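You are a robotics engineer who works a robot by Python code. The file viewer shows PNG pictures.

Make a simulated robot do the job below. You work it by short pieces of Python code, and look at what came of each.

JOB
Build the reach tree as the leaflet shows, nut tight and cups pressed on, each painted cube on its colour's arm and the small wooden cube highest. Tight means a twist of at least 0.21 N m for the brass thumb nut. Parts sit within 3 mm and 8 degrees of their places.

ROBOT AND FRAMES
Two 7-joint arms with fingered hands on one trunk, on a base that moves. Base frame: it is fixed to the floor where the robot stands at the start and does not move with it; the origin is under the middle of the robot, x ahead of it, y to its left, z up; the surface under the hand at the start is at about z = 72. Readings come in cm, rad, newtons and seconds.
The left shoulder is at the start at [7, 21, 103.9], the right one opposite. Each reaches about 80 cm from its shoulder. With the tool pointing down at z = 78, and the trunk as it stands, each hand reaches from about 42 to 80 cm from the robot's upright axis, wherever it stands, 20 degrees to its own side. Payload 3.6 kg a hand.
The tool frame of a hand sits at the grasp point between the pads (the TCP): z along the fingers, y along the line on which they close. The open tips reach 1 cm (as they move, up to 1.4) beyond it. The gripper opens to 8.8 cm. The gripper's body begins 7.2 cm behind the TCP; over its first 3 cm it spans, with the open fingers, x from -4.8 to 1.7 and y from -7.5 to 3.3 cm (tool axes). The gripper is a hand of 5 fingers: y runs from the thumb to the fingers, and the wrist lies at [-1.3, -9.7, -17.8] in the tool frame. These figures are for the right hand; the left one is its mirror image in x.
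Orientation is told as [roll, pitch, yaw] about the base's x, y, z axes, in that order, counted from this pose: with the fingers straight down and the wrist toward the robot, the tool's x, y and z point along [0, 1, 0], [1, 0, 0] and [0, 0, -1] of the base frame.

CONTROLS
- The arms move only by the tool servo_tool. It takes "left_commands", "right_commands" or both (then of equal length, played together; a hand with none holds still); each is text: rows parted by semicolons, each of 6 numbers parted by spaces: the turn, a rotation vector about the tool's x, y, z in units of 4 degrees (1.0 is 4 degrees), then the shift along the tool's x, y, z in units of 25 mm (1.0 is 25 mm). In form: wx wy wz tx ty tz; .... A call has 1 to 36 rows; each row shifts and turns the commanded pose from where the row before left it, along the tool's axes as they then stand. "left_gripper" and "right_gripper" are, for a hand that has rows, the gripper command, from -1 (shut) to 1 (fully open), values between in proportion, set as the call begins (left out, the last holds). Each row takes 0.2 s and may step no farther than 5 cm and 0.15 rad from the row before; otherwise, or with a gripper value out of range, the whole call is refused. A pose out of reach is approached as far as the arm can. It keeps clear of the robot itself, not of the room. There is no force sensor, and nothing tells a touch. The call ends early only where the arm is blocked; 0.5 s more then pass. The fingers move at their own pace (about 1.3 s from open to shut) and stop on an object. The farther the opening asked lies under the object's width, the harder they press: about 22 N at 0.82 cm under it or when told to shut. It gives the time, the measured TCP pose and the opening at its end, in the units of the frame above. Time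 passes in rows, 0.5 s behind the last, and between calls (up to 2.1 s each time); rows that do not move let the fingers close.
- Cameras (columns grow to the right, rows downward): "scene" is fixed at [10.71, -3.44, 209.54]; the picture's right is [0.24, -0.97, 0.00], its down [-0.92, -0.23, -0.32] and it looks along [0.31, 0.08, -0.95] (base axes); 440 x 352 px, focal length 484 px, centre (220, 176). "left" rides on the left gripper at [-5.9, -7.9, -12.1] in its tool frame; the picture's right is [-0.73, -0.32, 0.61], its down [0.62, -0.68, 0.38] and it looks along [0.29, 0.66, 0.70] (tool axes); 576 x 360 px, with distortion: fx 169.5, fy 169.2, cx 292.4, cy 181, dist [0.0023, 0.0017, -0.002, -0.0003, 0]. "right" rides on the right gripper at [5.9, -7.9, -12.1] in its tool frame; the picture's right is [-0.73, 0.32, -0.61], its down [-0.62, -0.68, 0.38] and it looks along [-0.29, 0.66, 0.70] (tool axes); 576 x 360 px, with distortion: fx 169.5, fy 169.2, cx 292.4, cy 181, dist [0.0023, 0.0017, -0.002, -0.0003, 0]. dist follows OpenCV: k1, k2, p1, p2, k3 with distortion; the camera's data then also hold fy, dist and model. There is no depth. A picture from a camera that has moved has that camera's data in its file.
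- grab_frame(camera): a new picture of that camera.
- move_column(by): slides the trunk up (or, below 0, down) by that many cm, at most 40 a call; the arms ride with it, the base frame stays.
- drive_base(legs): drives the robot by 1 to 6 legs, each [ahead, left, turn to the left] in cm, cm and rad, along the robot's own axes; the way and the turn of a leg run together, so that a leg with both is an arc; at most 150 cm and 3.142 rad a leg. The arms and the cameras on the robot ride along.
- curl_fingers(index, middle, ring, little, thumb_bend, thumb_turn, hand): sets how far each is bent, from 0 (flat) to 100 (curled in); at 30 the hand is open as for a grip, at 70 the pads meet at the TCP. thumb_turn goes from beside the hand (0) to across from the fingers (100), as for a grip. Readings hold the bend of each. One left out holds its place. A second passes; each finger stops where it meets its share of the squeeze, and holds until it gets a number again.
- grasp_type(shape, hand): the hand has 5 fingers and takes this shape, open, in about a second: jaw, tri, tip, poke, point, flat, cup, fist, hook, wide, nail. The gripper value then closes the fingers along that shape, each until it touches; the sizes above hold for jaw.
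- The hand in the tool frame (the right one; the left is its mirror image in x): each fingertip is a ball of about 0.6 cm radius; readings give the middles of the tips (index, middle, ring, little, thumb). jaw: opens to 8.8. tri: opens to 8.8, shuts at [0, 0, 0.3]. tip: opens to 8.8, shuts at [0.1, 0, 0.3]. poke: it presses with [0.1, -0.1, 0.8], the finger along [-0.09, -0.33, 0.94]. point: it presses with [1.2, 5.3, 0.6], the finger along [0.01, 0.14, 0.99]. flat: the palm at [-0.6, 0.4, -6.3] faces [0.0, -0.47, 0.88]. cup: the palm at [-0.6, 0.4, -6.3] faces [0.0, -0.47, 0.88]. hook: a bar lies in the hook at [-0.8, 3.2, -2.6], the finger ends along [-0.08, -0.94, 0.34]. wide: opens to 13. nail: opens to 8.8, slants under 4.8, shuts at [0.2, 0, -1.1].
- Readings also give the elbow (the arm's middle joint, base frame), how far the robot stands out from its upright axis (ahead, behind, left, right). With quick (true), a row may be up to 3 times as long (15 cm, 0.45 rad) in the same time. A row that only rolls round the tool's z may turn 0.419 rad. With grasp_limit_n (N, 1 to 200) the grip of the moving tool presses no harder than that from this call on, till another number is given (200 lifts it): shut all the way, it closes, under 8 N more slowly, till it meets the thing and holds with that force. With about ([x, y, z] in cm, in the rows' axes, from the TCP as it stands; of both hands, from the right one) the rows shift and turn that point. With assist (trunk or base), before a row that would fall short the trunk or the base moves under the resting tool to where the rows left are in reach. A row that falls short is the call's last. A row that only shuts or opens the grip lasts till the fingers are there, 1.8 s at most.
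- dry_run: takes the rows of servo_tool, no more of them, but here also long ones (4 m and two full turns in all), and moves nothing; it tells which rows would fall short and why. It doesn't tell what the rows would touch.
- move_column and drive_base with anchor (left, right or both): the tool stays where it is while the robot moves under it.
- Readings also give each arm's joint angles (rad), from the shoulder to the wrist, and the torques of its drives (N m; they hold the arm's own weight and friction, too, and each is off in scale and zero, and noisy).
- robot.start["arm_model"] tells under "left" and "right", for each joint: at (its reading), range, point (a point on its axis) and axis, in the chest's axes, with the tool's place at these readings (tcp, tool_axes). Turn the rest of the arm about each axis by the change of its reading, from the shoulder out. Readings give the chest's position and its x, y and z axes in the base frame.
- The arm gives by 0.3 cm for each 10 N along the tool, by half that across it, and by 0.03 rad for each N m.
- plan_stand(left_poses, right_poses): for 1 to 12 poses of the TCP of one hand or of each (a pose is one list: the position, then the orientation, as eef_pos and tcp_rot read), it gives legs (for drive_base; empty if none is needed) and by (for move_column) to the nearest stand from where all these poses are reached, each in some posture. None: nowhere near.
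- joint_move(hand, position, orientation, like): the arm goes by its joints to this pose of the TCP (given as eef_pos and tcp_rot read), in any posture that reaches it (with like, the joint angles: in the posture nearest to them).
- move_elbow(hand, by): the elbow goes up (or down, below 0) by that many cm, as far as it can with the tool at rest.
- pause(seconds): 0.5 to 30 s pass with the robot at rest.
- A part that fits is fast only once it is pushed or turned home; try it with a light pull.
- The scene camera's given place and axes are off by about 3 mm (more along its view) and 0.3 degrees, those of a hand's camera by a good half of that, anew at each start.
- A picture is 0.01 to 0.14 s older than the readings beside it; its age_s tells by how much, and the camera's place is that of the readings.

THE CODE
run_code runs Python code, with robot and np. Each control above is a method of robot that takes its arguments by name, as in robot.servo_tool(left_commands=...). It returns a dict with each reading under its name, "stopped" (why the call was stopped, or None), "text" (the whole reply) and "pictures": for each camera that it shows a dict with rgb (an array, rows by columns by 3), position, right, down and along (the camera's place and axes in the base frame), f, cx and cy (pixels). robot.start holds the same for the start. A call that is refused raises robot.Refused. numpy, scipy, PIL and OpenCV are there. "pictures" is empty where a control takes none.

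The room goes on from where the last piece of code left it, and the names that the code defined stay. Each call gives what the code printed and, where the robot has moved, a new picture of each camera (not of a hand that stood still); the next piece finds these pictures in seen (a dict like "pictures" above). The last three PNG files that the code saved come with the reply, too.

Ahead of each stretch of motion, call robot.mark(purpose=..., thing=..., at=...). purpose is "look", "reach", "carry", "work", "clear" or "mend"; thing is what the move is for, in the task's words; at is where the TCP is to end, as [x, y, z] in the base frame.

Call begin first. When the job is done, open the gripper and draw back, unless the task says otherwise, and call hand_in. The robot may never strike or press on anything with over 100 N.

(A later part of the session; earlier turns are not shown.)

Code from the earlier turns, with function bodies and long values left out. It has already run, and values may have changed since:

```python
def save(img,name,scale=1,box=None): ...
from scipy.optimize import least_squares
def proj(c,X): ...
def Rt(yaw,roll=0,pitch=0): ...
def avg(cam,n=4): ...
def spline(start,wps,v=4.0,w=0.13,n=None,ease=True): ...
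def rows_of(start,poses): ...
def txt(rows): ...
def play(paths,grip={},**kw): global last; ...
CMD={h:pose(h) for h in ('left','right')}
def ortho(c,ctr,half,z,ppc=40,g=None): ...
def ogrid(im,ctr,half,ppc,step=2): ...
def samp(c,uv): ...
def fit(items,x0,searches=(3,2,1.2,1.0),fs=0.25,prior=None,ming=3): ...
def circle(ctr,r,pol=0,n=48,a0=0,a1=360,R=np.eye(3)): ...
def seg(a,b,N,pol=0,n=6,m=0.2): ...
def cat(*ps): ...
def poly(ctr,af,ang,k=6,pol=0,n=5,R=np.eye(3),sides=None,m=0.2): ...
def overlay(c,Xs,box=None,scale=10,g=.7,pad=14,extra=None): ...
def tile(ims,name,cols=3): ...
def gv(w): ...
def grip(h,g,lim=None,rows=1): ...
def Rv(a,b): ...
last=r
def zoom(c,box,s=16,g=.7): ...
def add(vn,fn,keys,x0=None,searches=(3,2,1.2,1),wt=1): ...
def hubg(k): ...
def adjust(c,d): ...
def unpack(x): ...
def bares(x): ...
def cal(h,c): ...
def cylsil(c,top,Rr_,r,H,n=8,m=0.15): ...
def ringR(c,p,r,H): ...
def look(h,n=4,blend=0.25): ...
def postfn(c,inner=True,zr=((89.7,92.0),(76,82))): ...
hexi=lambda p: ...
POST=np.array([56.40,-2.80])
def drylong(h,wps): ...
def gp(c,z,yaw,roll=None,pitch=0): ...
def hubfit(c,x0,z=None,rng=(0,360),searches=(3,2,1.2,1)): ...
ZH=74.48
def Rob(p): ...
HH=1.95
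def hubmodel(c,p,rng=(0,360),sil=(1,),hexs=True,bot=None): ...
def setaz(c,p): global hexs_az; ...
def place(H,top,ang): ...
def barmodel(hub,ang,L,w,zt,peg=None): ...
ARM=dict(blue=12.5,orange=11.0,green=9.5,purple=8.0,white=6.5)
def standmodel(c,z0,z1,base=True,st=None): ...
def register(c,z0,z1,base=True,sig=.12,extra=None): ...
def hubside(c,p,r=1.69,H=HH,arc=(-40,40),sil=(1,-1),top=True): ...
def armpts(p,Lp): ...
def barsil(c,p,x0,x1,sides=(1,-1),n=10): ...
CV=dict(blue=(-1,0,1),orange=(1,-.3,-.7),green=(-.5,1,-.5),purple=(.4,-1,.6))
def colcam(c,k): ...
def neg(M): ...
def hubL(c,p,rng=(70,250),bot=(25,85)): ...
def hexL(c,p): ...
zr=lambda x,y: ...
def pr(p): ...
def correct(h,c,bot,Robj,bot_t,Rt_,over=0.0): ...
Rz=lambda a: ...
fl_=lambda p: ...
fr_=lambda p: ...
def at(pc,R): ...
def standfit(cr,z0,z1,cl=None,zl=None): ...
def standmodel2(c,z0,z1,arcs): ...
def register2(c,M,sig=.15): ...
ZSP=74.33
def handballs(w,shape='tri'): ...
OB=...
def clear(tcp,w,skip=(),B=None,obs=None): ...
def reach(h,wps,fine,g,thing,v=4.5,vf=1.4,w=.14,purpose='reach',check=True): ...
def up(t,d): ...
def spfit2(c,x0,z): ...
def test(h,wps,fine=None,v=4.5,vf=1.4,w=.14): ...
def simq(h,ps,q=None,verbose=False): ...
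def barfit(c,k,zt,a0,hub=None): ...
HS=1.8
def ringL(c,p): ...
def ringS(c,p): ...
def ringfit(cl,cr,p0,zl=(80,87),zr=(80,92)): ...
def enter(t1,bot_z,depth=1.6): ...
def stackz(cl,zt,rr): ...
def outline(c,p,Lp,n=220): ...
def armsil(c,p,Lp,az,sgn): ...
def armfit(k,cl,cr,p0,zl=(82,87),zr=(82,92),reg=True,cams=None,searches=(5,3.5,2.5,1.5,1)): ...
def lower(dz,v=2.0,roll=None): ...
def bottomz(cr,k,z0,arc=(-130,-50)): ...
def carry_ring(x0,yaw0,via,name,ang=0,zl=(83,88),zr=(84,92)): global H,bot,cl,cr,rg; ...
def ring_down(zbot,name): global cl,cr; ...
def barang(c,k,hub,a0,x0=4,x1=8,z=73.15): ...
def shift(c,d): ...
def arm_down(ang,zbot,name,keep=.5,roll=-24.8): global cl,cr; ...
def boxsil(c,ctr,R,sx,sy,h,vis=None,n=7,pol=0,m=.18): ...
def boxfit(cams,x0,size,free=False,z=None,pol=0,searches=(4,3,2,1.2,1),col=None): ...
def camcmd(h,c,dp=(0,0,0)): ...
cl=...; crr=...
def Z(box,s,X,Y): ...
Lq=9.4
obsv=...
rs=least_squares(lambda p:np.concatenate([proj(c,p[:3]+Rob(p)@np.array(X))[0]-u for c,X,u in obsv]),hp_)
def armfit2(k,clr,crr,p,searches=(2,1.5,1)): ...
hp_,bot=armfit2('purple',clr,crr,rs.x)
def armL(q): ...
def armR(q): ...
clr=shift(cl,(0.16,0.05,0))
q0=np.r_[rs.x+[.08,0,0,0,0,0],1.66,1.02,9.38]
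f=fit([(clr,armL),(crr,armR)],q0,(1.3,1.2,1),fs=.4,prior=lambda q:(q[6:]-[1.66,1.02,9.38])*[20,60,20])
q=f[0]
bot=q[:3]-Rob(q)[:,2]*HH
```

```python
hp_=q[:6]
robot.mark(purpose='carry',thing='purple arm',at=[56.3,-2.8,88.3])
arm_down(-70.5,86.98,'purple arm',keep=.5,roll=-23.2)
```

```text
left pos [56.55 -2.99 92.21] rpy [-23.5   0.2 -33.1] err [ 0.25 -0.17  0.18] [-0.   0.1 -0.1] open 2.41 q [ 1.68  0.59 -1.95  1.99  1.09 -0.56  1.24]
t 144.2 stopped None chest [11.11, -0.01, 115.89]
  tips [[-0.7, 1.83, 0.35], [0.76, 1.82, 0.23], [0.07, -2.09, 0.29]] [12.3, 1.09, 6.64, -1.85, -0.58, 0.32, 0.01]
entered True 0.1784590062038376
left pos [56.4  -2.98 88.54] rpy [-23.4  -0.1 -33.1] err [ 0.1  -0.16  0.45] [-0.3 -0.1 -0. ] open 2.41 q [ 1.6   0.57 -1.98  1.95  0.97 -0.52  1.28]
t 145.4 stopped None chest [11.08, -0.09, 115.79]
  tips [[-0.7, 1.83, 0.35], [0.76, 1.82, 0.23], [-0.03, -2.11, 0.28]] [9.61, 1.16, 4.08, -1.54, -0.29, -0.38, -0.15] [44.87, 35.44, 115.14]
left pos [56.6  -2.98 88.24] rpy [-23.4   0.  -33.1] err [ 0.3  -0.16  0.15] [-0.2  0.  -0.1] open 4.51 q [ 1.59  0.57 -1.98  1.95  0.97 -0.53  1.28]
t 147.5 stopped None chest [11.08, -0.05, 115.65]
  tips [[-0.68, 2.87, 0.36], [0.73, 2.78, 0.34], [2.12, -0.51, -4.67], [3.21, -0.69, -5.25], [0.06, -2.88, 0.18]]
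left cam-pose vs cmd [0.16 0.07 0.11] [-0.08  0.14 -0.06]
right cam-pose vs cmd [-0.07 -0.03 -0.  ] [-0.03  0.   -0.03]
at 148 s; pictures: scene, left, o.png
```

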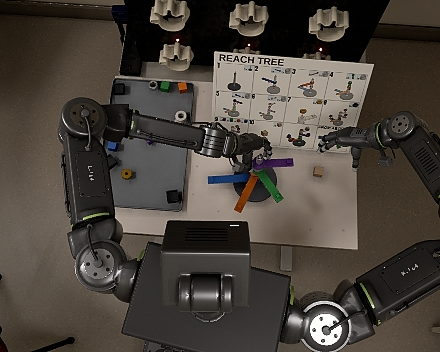

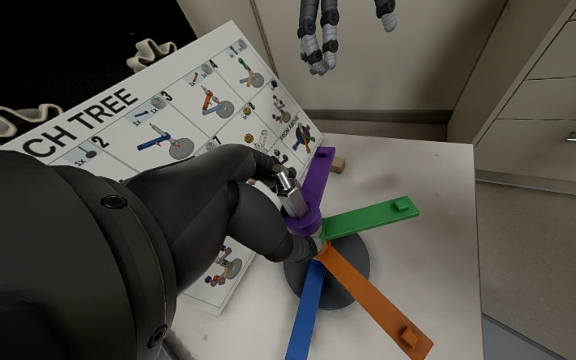

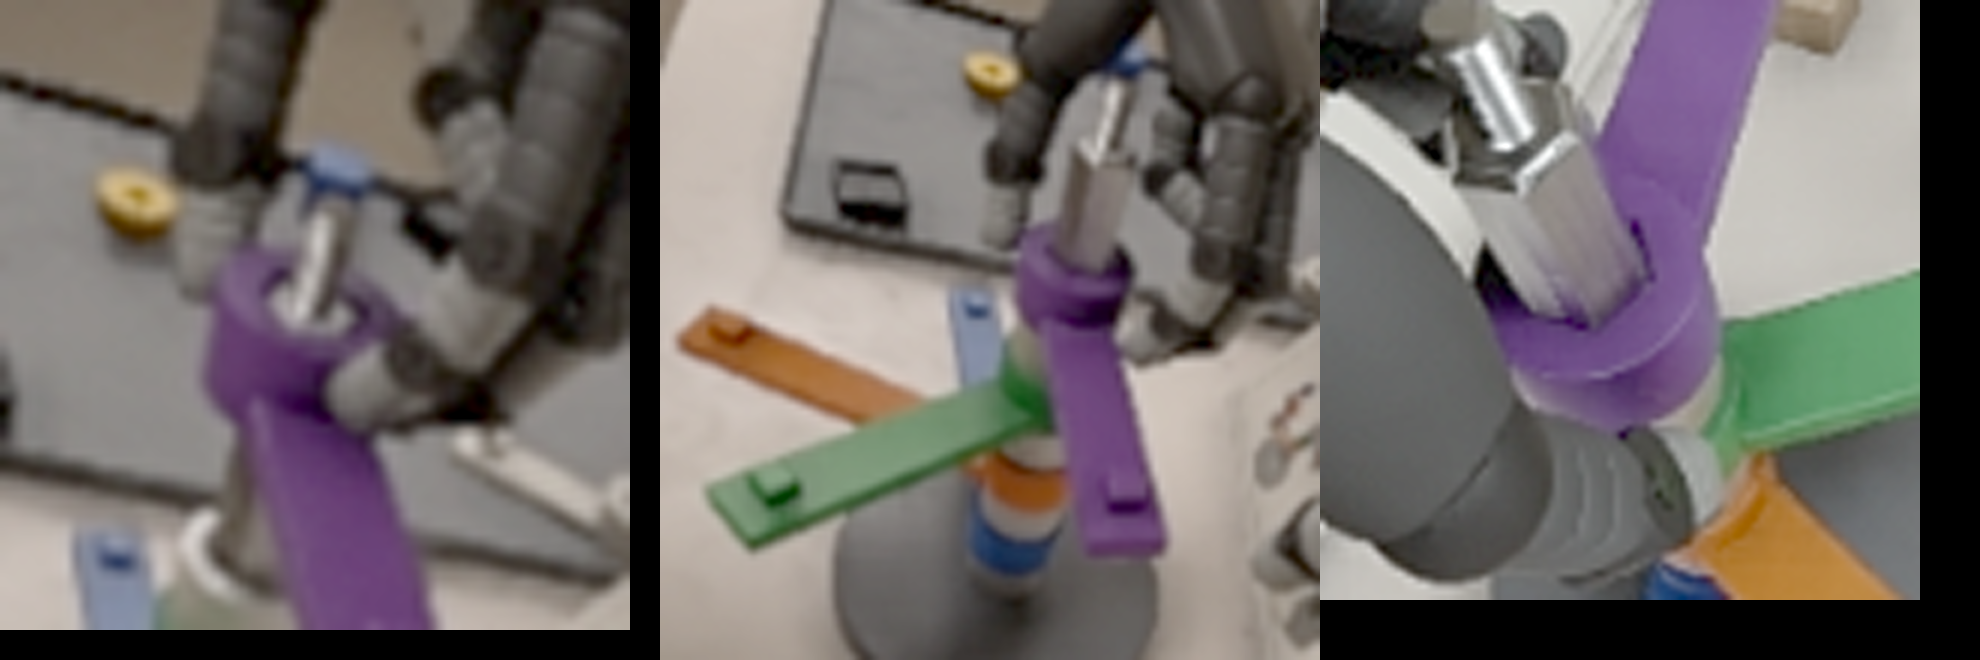

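```python
for k_ in ('purple','purplebar','purplepeg'): OB.pop(k_,None)
def thumb_at(P,yaw,roll,w):
    R=Rt(yaw,roll); return np.array(P,float)-R@np.array([0.0,-(w/2+0.62),0.23]),R
x1=np.array([79.05,35.15])
for yaw in (100,108,116):
    for dx in ((0,0),(-1.8,1.5)):
        t=thumb_at((*(x1+dx),73.8),yaw,-18,4.0); print(yaw,dx,clear(t,4.0,('far1',)))
    print('  grip',clear(gp(x1+(-1.55,1.3),73.45,yaw,-18),4.0,('far1',)))
p,R=CMD['left']
t=thumb_at((*x1,73.8),108,-18,4.0)
A=[(p+R@np.array([0,0,-2.5])+[0,0,1],R),(p+[2,7.5,4.5],Rt(-8,-22)),(np.array([60,18,90.]),Rt(38,-20)),(np.array([71,32,84.]),Rt(82,-18)),up(t,5)]
ps=test('left',A,[up(t,2.0)]); simq('left',ps,verbose=True)
```

```text
100 (0, 0) (0.36, 'rimF', 6)
100 (-1.8, 1.5) (0.25, 'cup5', 12)
  grip (0.32, 'cubeG', 2)
108 (0, 0) (0.9, 'rimF', 0)
108 (-1.8, 1.5) (0.39, 'cup5', 12)
  grip (0.09, 'cubeG', 2)
116 (0, 0) (0.89, 'rimF', 0)
116 (-1.8, 1.5) (0.6, 'cup5', 7)
  grip (0.09, 'cubeG', 2)
23 left hand would fall short: row 20, 21, 22, 23 (row 20: the arm is stretched; short by 0.5 cm and 0.017 rad; the last pose is in reach with the trunk 
q [ 1.22  0.23 -1.91  0.3   1.1  -1.19  2.36] e 1.32 elbow [ 46.23  25.23 104.53] maxstep 0.43 min|q6| 0.52 min elbow z 105
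at 148 s; pictures: scene
```

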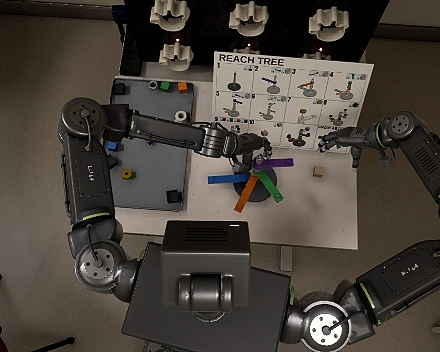

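```python
for yaw,roll in ((100,-25),(100,-28),(96,-25),(104,-28)):
    t=thumb_at((*x1,73.8),yaw,roll,4.0); t2=thumb_at((*(x1+(-2.4,1.0)),73.8),yaw,roll,4.0)
    print(yaw,roll,clear(t,4.0,('far1',)),clear(t2,4.0,('far1',)),'grip',clear(gp(x1+(-2.1,0.9),73.45,yaw-10,-18),4.0,('far1',)))
    A=[(p+R@np.array([0,0,-2.5])+[0,0,1],R),(p+[2,7.5,4.5],Rt(-8,-23)),(np.array([60,18,90.]),Rt(36,-24)),(np.array([71,32,84.]),Rt(78,roll)),up(t,5)]
    ps=test('left',A,[up(t,2.0),t]); simq('left',ps,verbose=True)
```

```text
100 -25 (0.42, 'rimF', 6) (0.53, 'cup5', 12) grip (1.02, 'cubeG', 0)
23 every row is in reach
q [ 1.14  0.24 -1.73  0.3   0.82 -1.05  2.39] e 0.08 elbow [ 45.37  25.41 102.61] maxstep 0.34 min|q6| 0.52 min elbow z 103
100 -28 (0.46, 'rimF', 6) (0.51, 'cup5', 12) grip (1.02, 'cubeG', 0)
23 every row is in reach
q [ 1.14  0.31 -1.74  0.46  0.75 -1.07  2.52] e 0.01 elbow [ 44.99  27.64 102.79] maxstep 0.32 min|q6| 0.52 min elbow z 103
96 -25 (0.11, 'rimF', 6) (0.49, 'cup5', 12) grip (1.17, 'cubeG', 0)
23 every row is in reach
q [ 1.15  0.32 -1.75  0.44  0.8  -1.04  2.41] e 0.01 elbow [ 45.08  27.76 103.04] maxstep 0.34 min|q6| 0.52 min elbow z 103
104 -28 (0.8, 'rimF', 6) (0.58, 'cup5', 12) grip (0.86, 'cubeG', 1)
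23 every row is in reach
q [ 1.13  0.23 -1.72  0.3   0.78 -1.07  2.5 ] e 0.07 elbow [ 45.29  25.06 102.34] maxstep 0.32 min|q6| 0.52 min elbow z 102
at 148 s; pictures: scene
```

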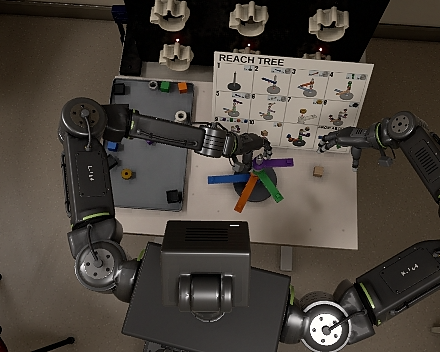

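```python
t=thumb_at((*x1,73.95),99,-28,4.0)
A=[(p+R@np.array([0,0,-2.5])+[0,0,1],R),(p+[2,7.5,4.5],Rt(-8,-23)),(np.array([60,18,90.]),Rt(36,-24)),(np.array([71,32,84.]),Rt(78,-28)),up(t,5)]
ps=spline(CMD['left'],A,4.5,.14)+spline(A[-1],[up(t,1.8)],1.6,.14,ease=False)
r=reach('left',A,[up(t,1.8)],None,'spacer',vf=1.6)
if r:
    cl=look('left'); k=camcmd('left',cl,(0,0,.12)); f=spfit2(k,x1,ZSP); print(f[:3])
    im=ortho(k,(78,37),7,74.33,55,.6); tile([ogrid(im,(78,37),7,55,1)],'o.png',1)
```

```text
22 rows: every row is in reach
left pos [78.82 37.7  76.16] rpy [-28.1   0.2  98.8] err [ 0.29 -0.02  0.21] [-0.2 -0.1 -0.2] open 4.51 q [ 1.17  0.41 -1.68  0.66  0.68 -1.16  2.55]
t 152.5 stopped None chest [11.17, -0.09, 116.14]
  elbow [44.76, 30.81, 104.09] tips [[-0.68, 2.87, 0.36], [0.73, 2.78, 0.34], [0.06, -2.88, 0.18]]
left cam-pose vs cmd [0.24 0.16 0.2 ] [-0.35 -0.15 -0.23]
(array([79.08, 35.14]), 0.20099520076365895, 79)
at 152 s; pictures: scene, left, o.png
```

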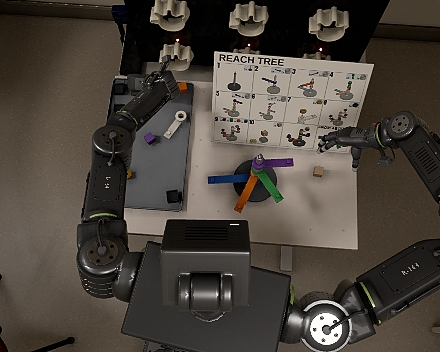

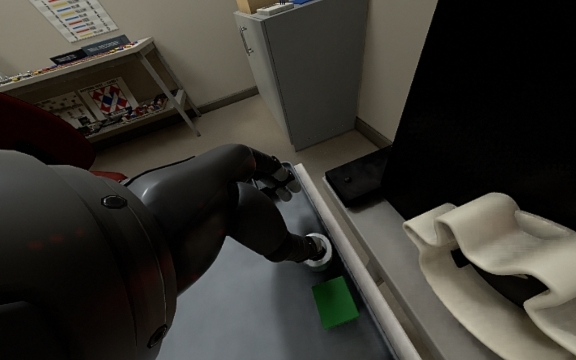

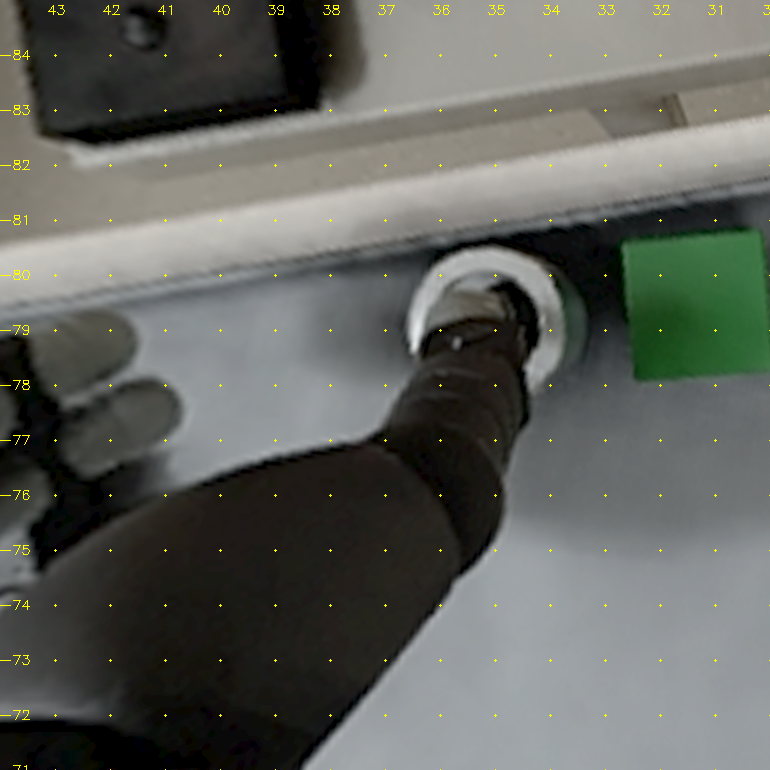

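```python
x1=np.array([79.06,35.12]); t=thumb_at((*x1,73.85),99,-28,4.0); dv=np.array([-2.5,.9,0])
t2=(t[0]+dv,t[1]); t3=(t2[0]+[.15,-.05,1.35],t[1])
xs=x1+dv[:2]+[.25,-.1]; tg=gp(xs,73.4,90,-17)
p1=[up(t,1.3),up(t,.5),t,(t[0]+dv*.2,t[1]),(t[0]+dv*.5,t[1]),(t[0]+dv*.8,t[1]),t2]
p2=[(t2[0]+[.15,-.05,.6],t[1]),up(t3,.2)]+spline(up(t3,.2),[up(tg,1.9)],n=3)
r=robot.dry_run(left_commands=txt(rows_of(CMD['left'],p1+p2))); print(r['text'][:100])
if 'every row' in r['text']:
    robot.mark(purpose='work',thing='spacer, drawn out of its corner',at=[round(float(x),1) for x in p2[-1][0]])
    r=play({'left':p1+p2},{'left':gv(4.0)})
    cl=look('left'); k=camcmd('left',cl,(0,0,.12))
    im=ortho(k,(78,37),7,74.33,55,.6); tile([ogrid(im,(78,37),7,55,1)],'o.png',1)
    f=spfit2(k,xs,ZSP); print(xs,f[:3])
```

```text
every row is in reach
left fingertips at the last pose, as now bent (base frame): [[77.7, 38.8, 75.6
left pos [76.88 35.82 75.62] rpy [-17.2   0.1  90. ] err [ 0.16 -0.15  0.03] [-0.1 -0.2  0. ] open 4.02 q [ 1.2   0.46 -1.72  0.77  0.79 -1.2   2.33]
t 155.4 stopped None chest [11.17, -0.09, 116.1]
left cam-pose vs cmd [0.19 0.11 0.  ] [-0.09 -0.25 -0.05]
[76.81 35.92] (array([76.87, 35.74]), 0.3245832966942963, 88)
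at 155 s; pictures: scene, left, o.png
```

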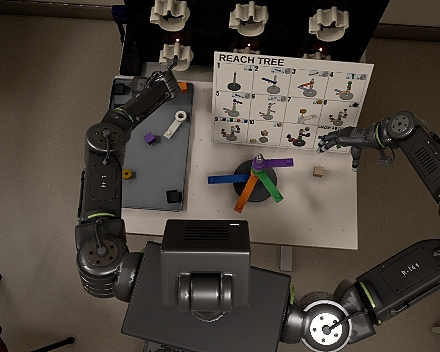

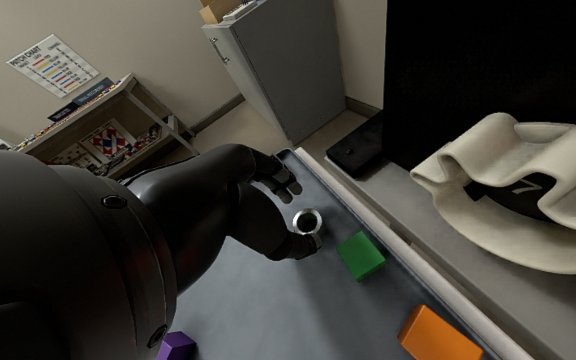

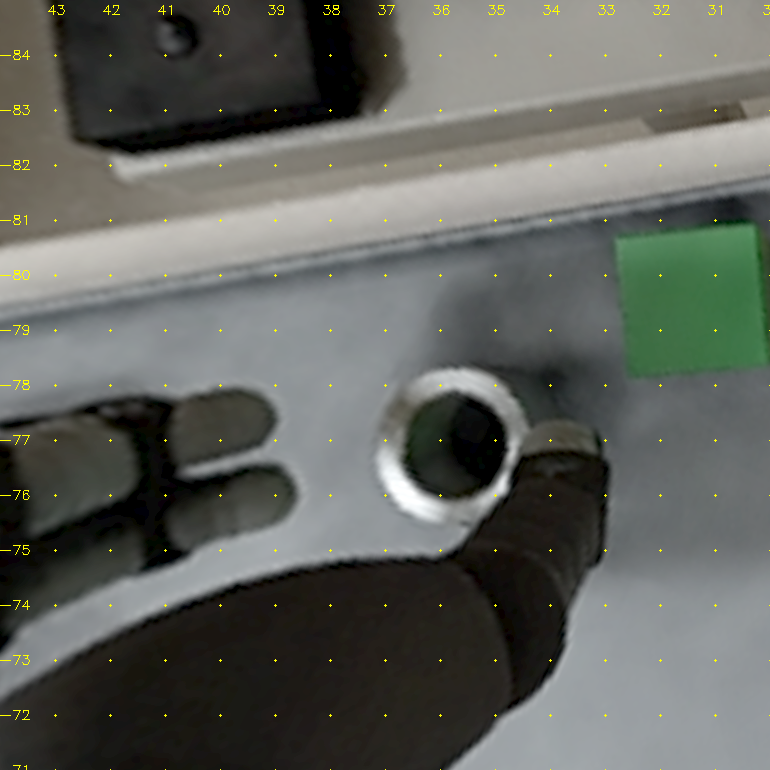

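```python
C5=k
xs=f[0].copy(); t=gp(xs,73.38,90,-17); print(clear(t,4.0,('far1',)))
robot.mark(purpose='reach',thing='spacer',at=[round(float(x),1) for x in t[0]])
r=play({'left':[up(t,1.3),up(t,.5),t]})
r=grip('left',-1,12)
c2=look('left'); k2=camcmd('left',c2,(0,0,.1)); f=spfit2(k2,xs,ZSP); print(f[:3])
H=(k2['tcp'][1].T@(np.r_[f[0],ZSP]-k2['tcp'][0]),k2['tcp'][1].T@Rz(90)); print(H[0])
W=[up(CMD['left'],3.5),place(H,(70,29,86),68),place(H,(58,7,97.5),30),place(H,(*POST,97.0),20)]
r=reach('left',W,None,None,'spacer',v=4,purpose='carry')
if r:
    cl=look('left'); cr=look('right',6); crr=register(cr,89.3,92)
    print('purple hub',hubfit(cl,(*POST,289.5),88.95)[:3])
    clr=shift(cl,(0.12,0.0,0))
    f=fit([(clr,lambda p:ringL(clr,p)),(crr,lambda p:ringS(crr,p))],[*POST,97.15,-1.5,0],(2.5,2,1.5,1),fs=.4,prior=lambda p:p[3:5]*.03); rg=f[0]; bot=rg[:3]-Rv(*rg[3:5])[:,2]*HS; print(f[:3],bot-np.r_[POST,0])
    ul=proj(clr,rg[:3])[0].astype(int); ur=proj(crr,rg[:3])[0].astype(int)
    tile([overlay(crr,ringS(crr,rg)[0],scale=13,g=.55,box=(ur[0]-30,ur[1]-18,ur[0]+30,ur[1]+60),extra=standmodel(crr,89,92.3,False)[0]),overlay(clr,ringL(clr,rg)[0],scale=13,g=.6,box=(ul[0]-28,ul[1]-22,ul[0]+42,ul[1]+56),extra=circle((*POST,88.95),1.67)[0])],'o.png',2)
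```

```text
(0.93, 'cubeG', 0)
left pos [76.99 35.79 73.85] rpy [-17.2   0.1  90. ] err [0.21 0.   0.18] [-0.1 -0.2  0. ] open 4.02 q [ 1.16  0.41 -1.71  0.66  0.79 -1.15  2.31]
t 156.5 stopped None chest [11.17, -0.09, 116.1]
left pos [77.03 35.81 73.84] rpy [-17.3   0.2  90. ] err [0.25 0.02 0.17] [-0.2 -0.3 -0. ] open 2.4 q [ 1.16  0.4  -1.71  0.65  0.79 -1.15  2.31]
t 158.0 stopped None chest [11.16, -0.1, 116.1]
  tips [[-0.71, 1.74, 0.3], [0.82, 1.67, 0.29], [2.1, -0.58, -4.94], [3.01, -0.7, -5.43], [-0.09, -1.82, 0.2]]
left cam-pose vs cmd [0.21 0.25 0.11] [-0.09 -0.34 -0.06]
(array([76.86, 35.9 ]), 0.44143512939316043, 92)
[-0.24  0.11 -0.51]
15 rows: every row is in reach
left pos [56.32 -2.88 96.59] rpy [-17.4   0.2  20. ] err [ 0.06 -0.12  0.15] [-0.3  0.   0. ] open 2.36 q [ 2.02  0.22 -2.08  2.12  1.03 -1.24  2.52]
t 161.7 stopped None chest [11.09, -0.07, 116.05]
  elbow [46.12, 25.32, 128.04] tips [[-0.67, 1.61, 0.26], [0.86, 1.63, 0.32], [0.01, -1.85, 0.24]]
left cam-pose vs cmd [0.05 0.1  0.09] [-0.11  0.07 -0.1 ]
right cam-pose vs cmd [-0.07 -0.03 -0.01] [-0.04  0.01 -0.02]
register [ 0.03 -0.18  0.27  0.04  0.03 -0.02] 0.12 109
purple hub (array([ 56.24,  -2.86, 287.46,   1.66]), 0.2308116380265361, 60)
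(array([56.33, -2.77, 97.37, -6.01, -0.88]), 0.3099295844527862, 109) [-0.04 -0.16 95.58]
at 162 s; pictures: scene, left, o.png
```

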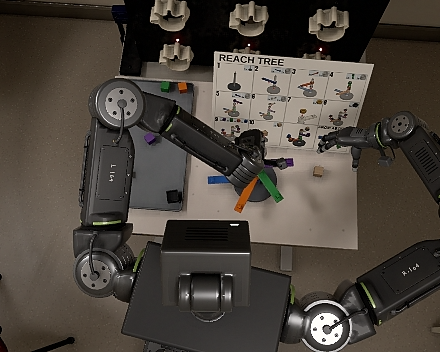

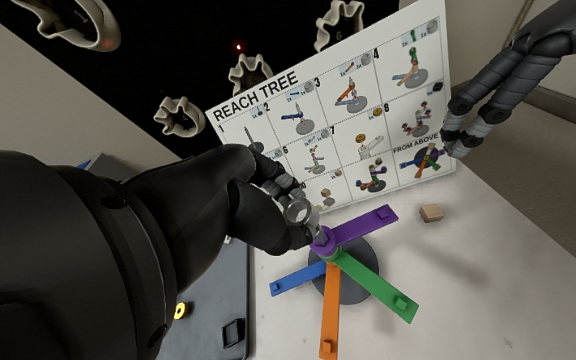

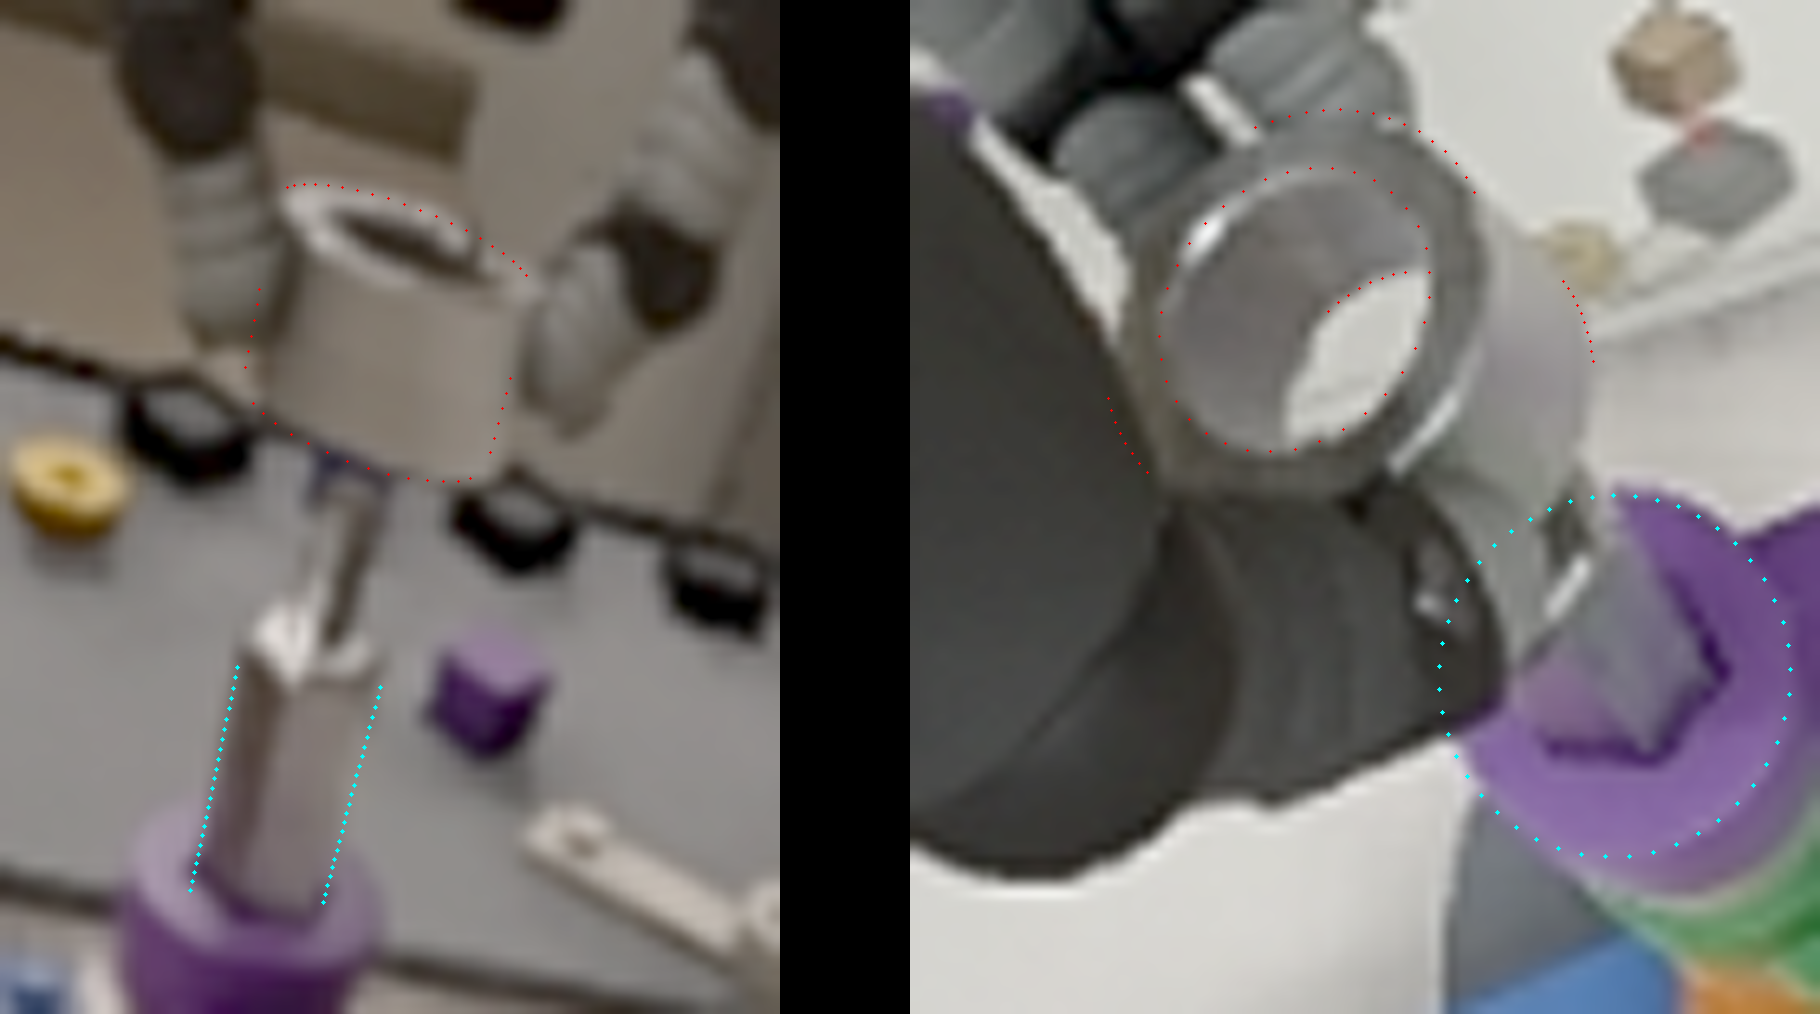

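```python
bot=np.array([56.39,-2.92,95.5])
t1=correct('left',cl,bot,Rv(*rg[3:5]),np.r_[POST,95.0],Rv(*(rg[3:5]*.25)))
robot.mark(purpose='carry',thing='spacer',at=[56.3,-2.8,90.1])
w0=last['left_opening']; r=enter(t1,95.0)
ez=r['left_eef_pos'][2]-CMD['left'][0][2]; ok=ez<0.36 and abs(r['left_opening']-w0)<0.3
c=avg('right',2); im0=zoom(c,(235,70,305,140),9,.55); print(ok,ez)
if ok:
    r=lower(90.87-88.97+0.03,v=1.2)
    robot.mark(purpose='clear',thing='spacer',at=[round(float(x),1) for x in CMD['left'][0]])
    r=grip('left',gv(4.5))
    cl=look('left'); cr=look('right',6)
    tile([im0,zoom(cr,(215,70,305,170),7,.55),zoom(cl,(255,165,355,265),6,.5)],'o.png',3)
else: save(im0,'o.png')
```

```text
left pos [56.4  -2.9  92.08] rpy [-12.9  -1.2  19.8] err [ 0.12 -0.18  0.26] [-0.1 -0.4 -0.2] open 2.42 q [ 1.94  0.13 -2.15  2.06  0.97 -1.26  2.53]
t 164.2 stopped None chest [11.24, -0.14, 116.08]
  tips [[-0.76, 1.56, 0.23], [0.86, 1.63, 0.32], [-0.11, -1.94, 0.24]] [11.78, 1.72, 4.65, -1.3, -0.2, -0.48, -0.06]
True 0.2622241282453075
left pos [56.44 -3.01 90.26] rpy [-13.   -1.2  19.8] err [ 0.16 -0.29  0.37] [-0.2 -0.4 -0.2] open 2.46 q [ 1.89  0.12 -2.17  2.04  0.93 -1.26  2.56]
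t 165.1 stopped None chest [11.23, -0.11, 116.09]
  tips [[-0.76, 1.56, 0.23], [0.75, 1.6, 0.12], [-0.11, -1.94, 0.24]] [9.61, 1.51, 3.79, -0.7, 0.01, -0.19, -0.04] [47.41, 22.37, 124.31]
left pos [56.55 -2.92 89.99] rpy [-12.9  -1.1  19.8] err [ 0.27 -0.2   0.1 ] [-0.2 -0.3 -0.2] open 4.36 q [ 1.89  0.12 -2.17  2.04  0.93 -1.26  2.56]
t 166.6 stopped None chest [11.25, -0.11, 116.08]
  tips [[-0.63, 2.82, 0.43], [0.85, 2.81, 0.41], [2.1, -0.44, -4.73], [2.95, -0.75, -5.26], [-0.09, -2.94, 0.2]]
left cam-pose vs cmd [ 0.1  -0.07  0.18] [-0.14 -0.35 -0.18]
right cam-pose vs cmd [ 0.07 -0.12  0.05] [ 0.01 -0.02 -0.01]
at 167 s; pictures: scene, left, o.png
```

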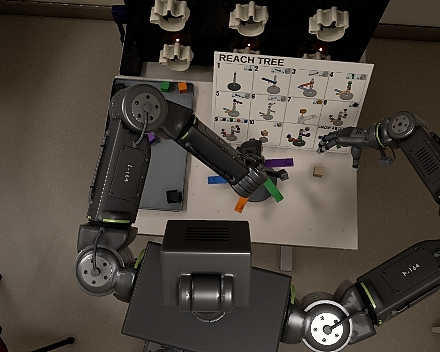

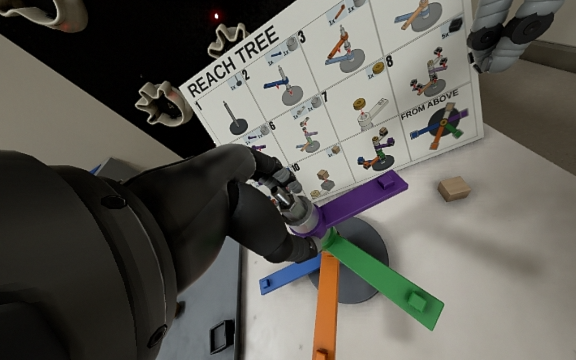

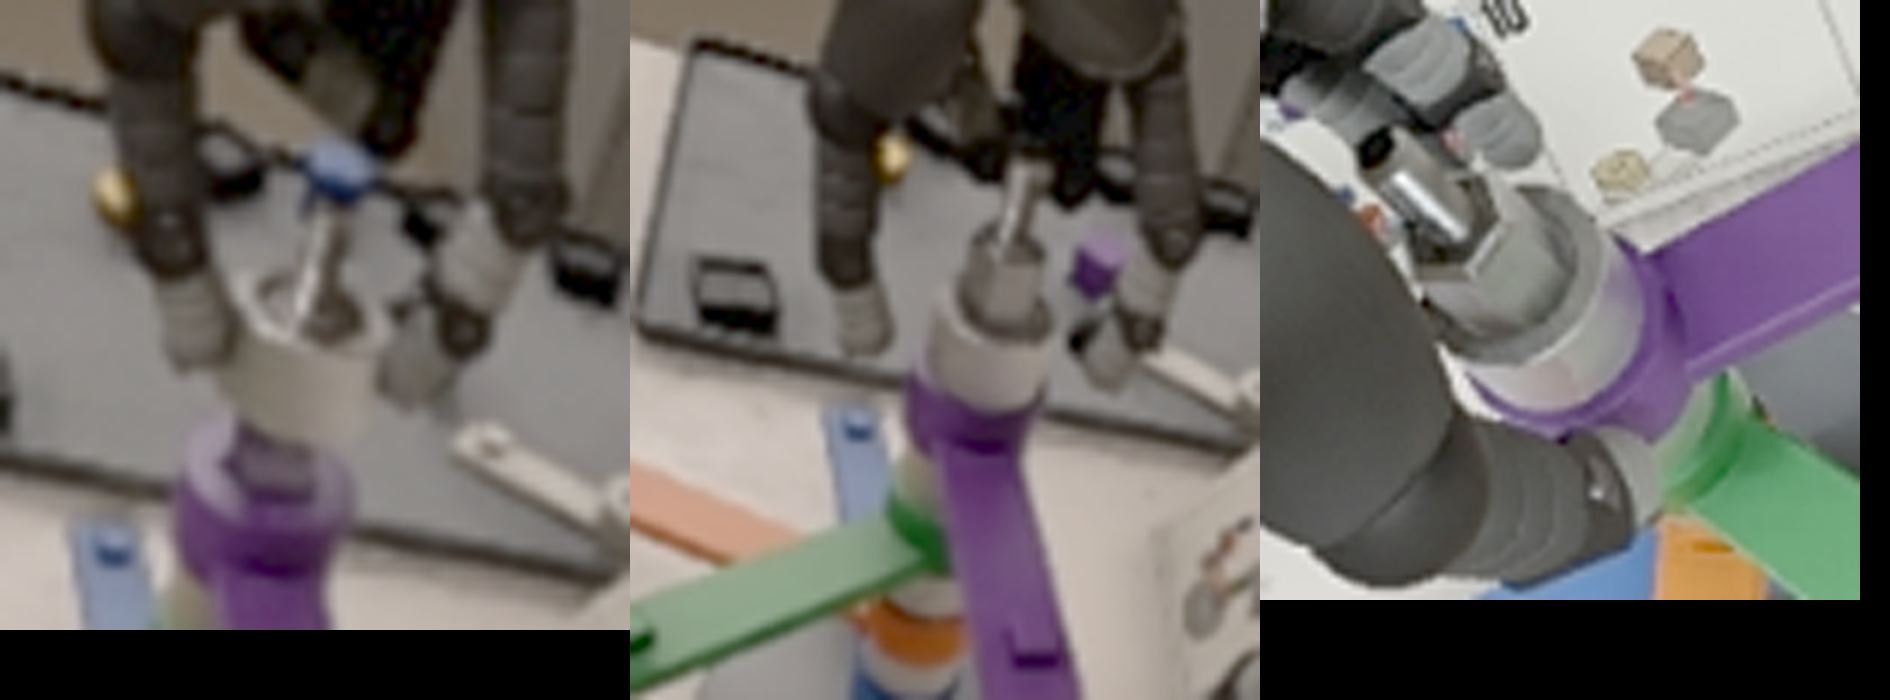

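```python
OB.pop('far1',None)
LA=np.array([65.2,13,73.]); LB=np.array([71.8,-28.3,73.]); LT=np.array([80,15.5,99.])
def leafd(P):
    u=LB-LA; v=LT-LA; M=np.stack([u,v],1); ab=np.clip(np.linalg.lstsq(M,np.array(P)-LA,rcond=None)[0],0,1); return np.linalg.norm(LA+M@ab-P)
def bodyd(t,h='left'):
    s=1 if h=='left' else -1
    pts={'cam':(-5.9*s,-7.9,-12.1),'wrist':(1.3*s,-9.7,-17.8),'palm':(1.5*s,-2,-8.5),'thumb':(0,-4,-6),'knuck':(1*s,3,-6.5)}
    return {k:round(leafd(t[0]+t[1]@np.array(v)),1) for k,v in pts.items()}
wx=np.array([70.93,23.83]); p,R=CMD['left']
for yaw,roll in ((45,-12),(55,-16),(35,-8)):
    t=gp(wx,73.45,yaw,roll); print(yaw,roll,clear(t,4.4,('white',)),bodyd(t))
    Hh=(t[1].T@(np.r_[wx,ZH]-t[0]),t[1].T@Rz(160.7))
    A=[(p+R@np.array([0,0,-3.5])+[0,0,2.5],R),(p+[1,9,6],Rt(24,-13)),(np.array([65,22,87.]),Rt(yaw-8,roll)),up(t,6),t]
    W=[up(t,4),place(Hh,(66,25,87),135),place(Hh,(60,18,96),80),place(Hh,(57.5,7,98.5),25),place(Hh,(*POST,97.4),-10.5),place(Hh,(*POST,92.7),-10.5)]
    ps=spline(CMD['left'],A,4.5,.14)+spline(t,W,4,.14)
    simq('left',ps,verbose=True); print(len(ps)); print(drylong('left',A+W))
```

```text
45 -12 (0.44, 'rimR', 0) {'cam': np.float64(5.1), 'wrist': np.float64(14.4), 'palm': np.float64(11.3), 'thumb': np.float64(8.5), 'knuck': np.float64(14.0)}
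q [ 1.6   0.21 -1.86  1.24  2.4  -1.3  -1.31] e 0.0 elbow [ 48.62  24.37 116.27] maxstep 0.36 min|q6| 0.38 min elbow z 113
38
every row is in reach
{'stopped': None, 'text': 'every row is in reach\nleft fingertips at the last pose, as now bent (base frame): [[54.3, -4.8, 91.8], [55.5, -5.7, 91.5], [59.4, -4.3, 96.2], [60.3, -4.8, 96.6], [58.3, -0.6, 91.9]]', 'every row is in reach': '', 'left fingertips at the last pose, as now bent (base frame)': [[54.3, -4.8, 91.8], [55.5, -5.7, 91.5], [59.4, -4.3, 96.2], [60.3, -4.8, 96.6], [58.3, -0.6, 91.9]], 'pictures': {}}
55 -16 (0.08, 'rimR', 0) {'cam': np.float64(4.7), 'wrist': np.float64(14.0), 'palm': np.float64(11.1), 'thumb': np.float64(8.1), 'knuck': np.float64(14.3)}
q [ 1.59  0.24 -1.86  1.25  2.41 -1.25 -1.15] e 0.0 elbow [ 48.5   25.27 115.92] maxstep 0.36 min|q6| 0.38 min elbow z 112
38
every row is in reach
{'stopped': None, 'text': 'every row is in reach\nleft fingertips at the last pose, as now bent (base frame): [[54.7, -5.2, 91.9], [56.0, -5.8, 91.5], [59.8, -3.9, 96.0], [60.8, -4.3, 96.3], [57.9, -0.3, 91.9]]', 'every row is in reach': '', 'left fingertips at the last pose, as now bent (base frame)': [[54.7, -5.2, 91.9], [56.0, -5.8, 91.5], [59.8, -3.9, 96.0], [60.8, -4.3, 96.3], [57.9, -0.3, 91.9]], 'pictures': {}}
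35 -8 (0.62, 'whitebar', 0) {'cam': np.float64(5.6), 'wrist': np.float64(14.7), 'palm': np.float64(11.3), 'thumb': np.float64(8.8), 'knuck': np.float64(13.6)}
q [ 1.62  0.18 -1.88  1.23  2.4  -1.34 -1.49] e 0.0 elbow [ 48.69  23.62 116.75] maxstep 0.36 min|q6| 0.37 min elbow z 113
38
every row is in reach
{'stopped': None, 'text': 'every row is in reach\nleft fingertips at the last pose, as now bent (base frame): [[54.0, -4.4, 91.8], [55.1, -5.5, 91.6], [58.9, -4.5, 96.5], [59.6, -5.2, 96.9], [58.7, -0.9, 91.9]]', 'every row is in reach': '', 'left fingertips at the last pose, as now bent (base frame)': [[54.0, -4.4, 91.8], [55.1, -5.5, 91.6], [58.9, -4.5, 96.5], [59.6, -5.2, 96.9], [58.7, -0.9, 91.9]], 'pictures': {}}
at 167 s; pictures: scene
```

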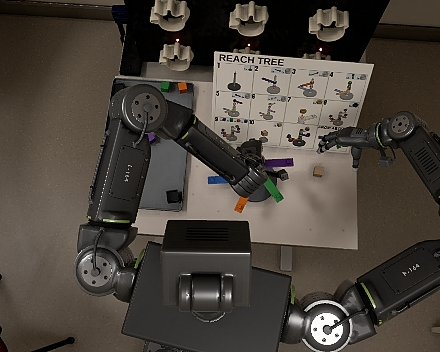

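```python
yaw,roll=35,-8; t=gp(wx,73.45,yaw,roll)
A=[(p+R@np.array([0,0,-2.5])+[0,0,2],R),(p+[1,8,6],Rt(24,-12)),(np.array([65,22,87.]),Rt(30,roll)),up(t,5.5)]
r=reach('left',A,[up(t,2.1)],None,'white arm',vf=1.7)
if r:
    cl=look('left'); k=camcmd('left',cl,(0,0,.12)); f=hubfit(k,(*wx,160.7)); print(f[:3])
    im=ortho(k,(68,25),7,74.48,55,.8); im2=ortho(k,(68,25),7,73.13,55,.8); tile([ogrid(im,(68,25),7,55,1),ogrid(im2,(68,25),7,55,1)],'o.png',2)
```

```text
14 rows: every row is in reach
left pos [71.16 23.75 76.  ] rpy [-8.   0.1 35.1] err [ 0.21 -0.14  0.15] [-0.   0.1  0.1] open 4.37 q [ 1.45  0.63 -2.14  1.47  0.69 -0.93  2.06]
t 170.0 stopped None chest [11.17, -0.11, 115.76]
  elbow [43.68, 37.32, 110.88] tips [[-0.63, 2.82, 0.43], [0.85, 2.81, 0.41], [-0.09, -2.94, 0.2]]
left cam-pose vs cmd [0.09 0.12 0.12] [-0.04  0.01  0.09]
(array([ 70.82,  23.74, 160.35,   1.69]), 0.20280714418041565, 62)
at 170 s; pictures: scene, left, o.png
```

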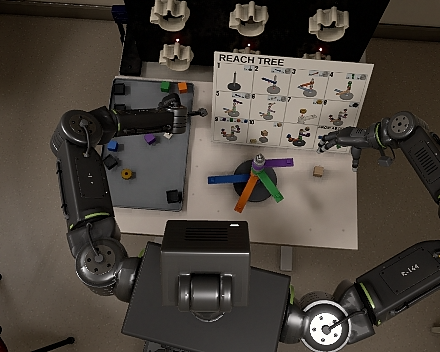

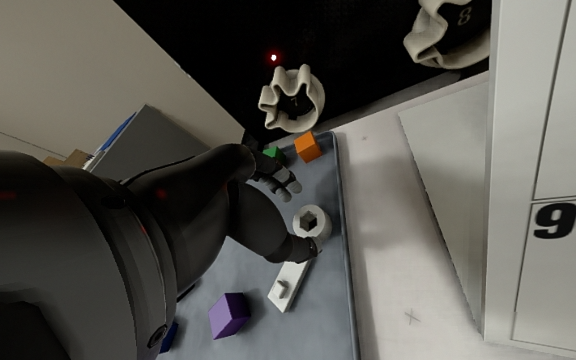

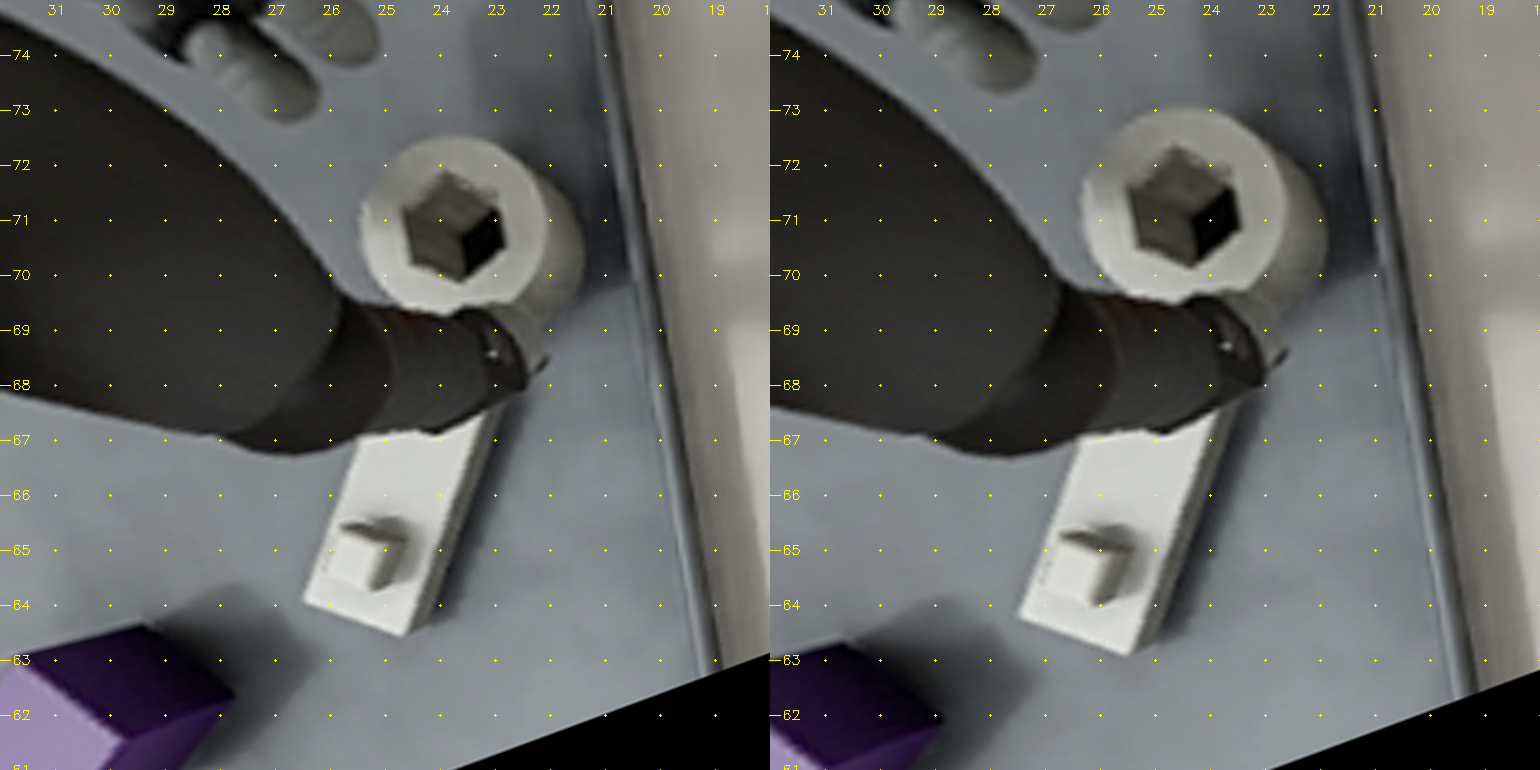

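```python
CW=k
wx=f[0][:2].copy(); t=gp(wx,73.4,yaw,roll)
robot.mark(purpose='reach',thing='white arm',at=[round(float(x),1) for x in t[0]])
r=play({'left':[up(t,1.4),up(t,.5),t]})
r=grip('left',-1,16)
c2=look('left'); k2=camcmd('left',c2,(0,0,.1)); f=hubfit(k2,(*wx,160.5)); print(f[:3])
c2w=k2
a=160.5
H=(k2['tcp'][1].T@(np.r_[f[0][:2],ZH]-k2['tcp'][0]),k2['tcp'][1].T@Rz(a)); print(H[0])
W=[up(CMD['left'],4),place(H,(66,25,87),130),place(H,(60,18,96),76),place(H,(57.5,7,98.5),22),place(H,(*POST,97.3),-10.5)]
r=reach('left',W,None,None,'white arm',v=4,purpose='carry')
if r:
    cl=look('left'); cr=look('right',6); crr=register(cr,91,92.2)
    tile([zoom(cl,(255,165,365,320),6,.8),zoom(cr,(235,45,335,135),9,.6)],'o.png',2)
```

```text
left pos [71.04 23.79 73.83] rpy [-8.   0.  35.2] err [ 0.2  -0.01  0.13] [0.  0.  0.2] open 4.37 q [ 1.4   0.61 -2.13  1.42  0.66 -0.9   2.08]
t 171.1 stopped None chest [11.18, -0.11, 115.76]
left pos [71.03 23.78 73.8 ] rpy [-7.8  0.  35.2] err [ 0.19 -0.02  0.1 ] [0.1 0.1 0.2] open 2.47 q [ 1.4   0.61 -2.13  1.42  0.66 -0.9   2.08]
t 172.8 stopped None chest [11.18, -0.12, 115.76]
  tips [[-0.7, 1.89, 0.37], [0.71, 1.9, 0.37], [2.05, -0.61, -5.18], [2.97, -0.68, -5.54], [-0.05, -1.96, 0.22]]
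left cam-pose vs cmd [0.25 0.01 0.21] [0.   0.02 0.11]
(array([ 70.97,  23.84, 149.44,   1.66]), 0.16578807361442793, 52)
[-0.14  0.13 -0.67]
24 rows: every row is in reach
left pos [56.57 -2.76 96.66] rpy [  -7.8    0.3 -135.7] err [ 0.05 -0.02  0.04] [ 0.1 -0.4  0.2] open 2.36 q [ 1.69  0.2  -1.81  1.26  2.41 -1.41 -1.41]
t 178.2 stopped None chest [11.23, -0.12, 115.86]
  elbow [48.31, 24.41, 118.77] tips [[-0.7, 1.89, 0.37], [0.71, 1.9, 0.37], [0.04, -2.14, 0.32]]
left cam-pose vs cmd [0.13 0.04 0.17] [ 0.08 -0.46  0.12]
right cam-pose vs cmd [-0.06 -0.02 -0.02] [ 0.03 -0.06  0.01]
register [ 0.06 -0.17  0.23 -0.    0.11 -0.02] 0.14 114
at 178 s; pictures: scene, left, o.png
```

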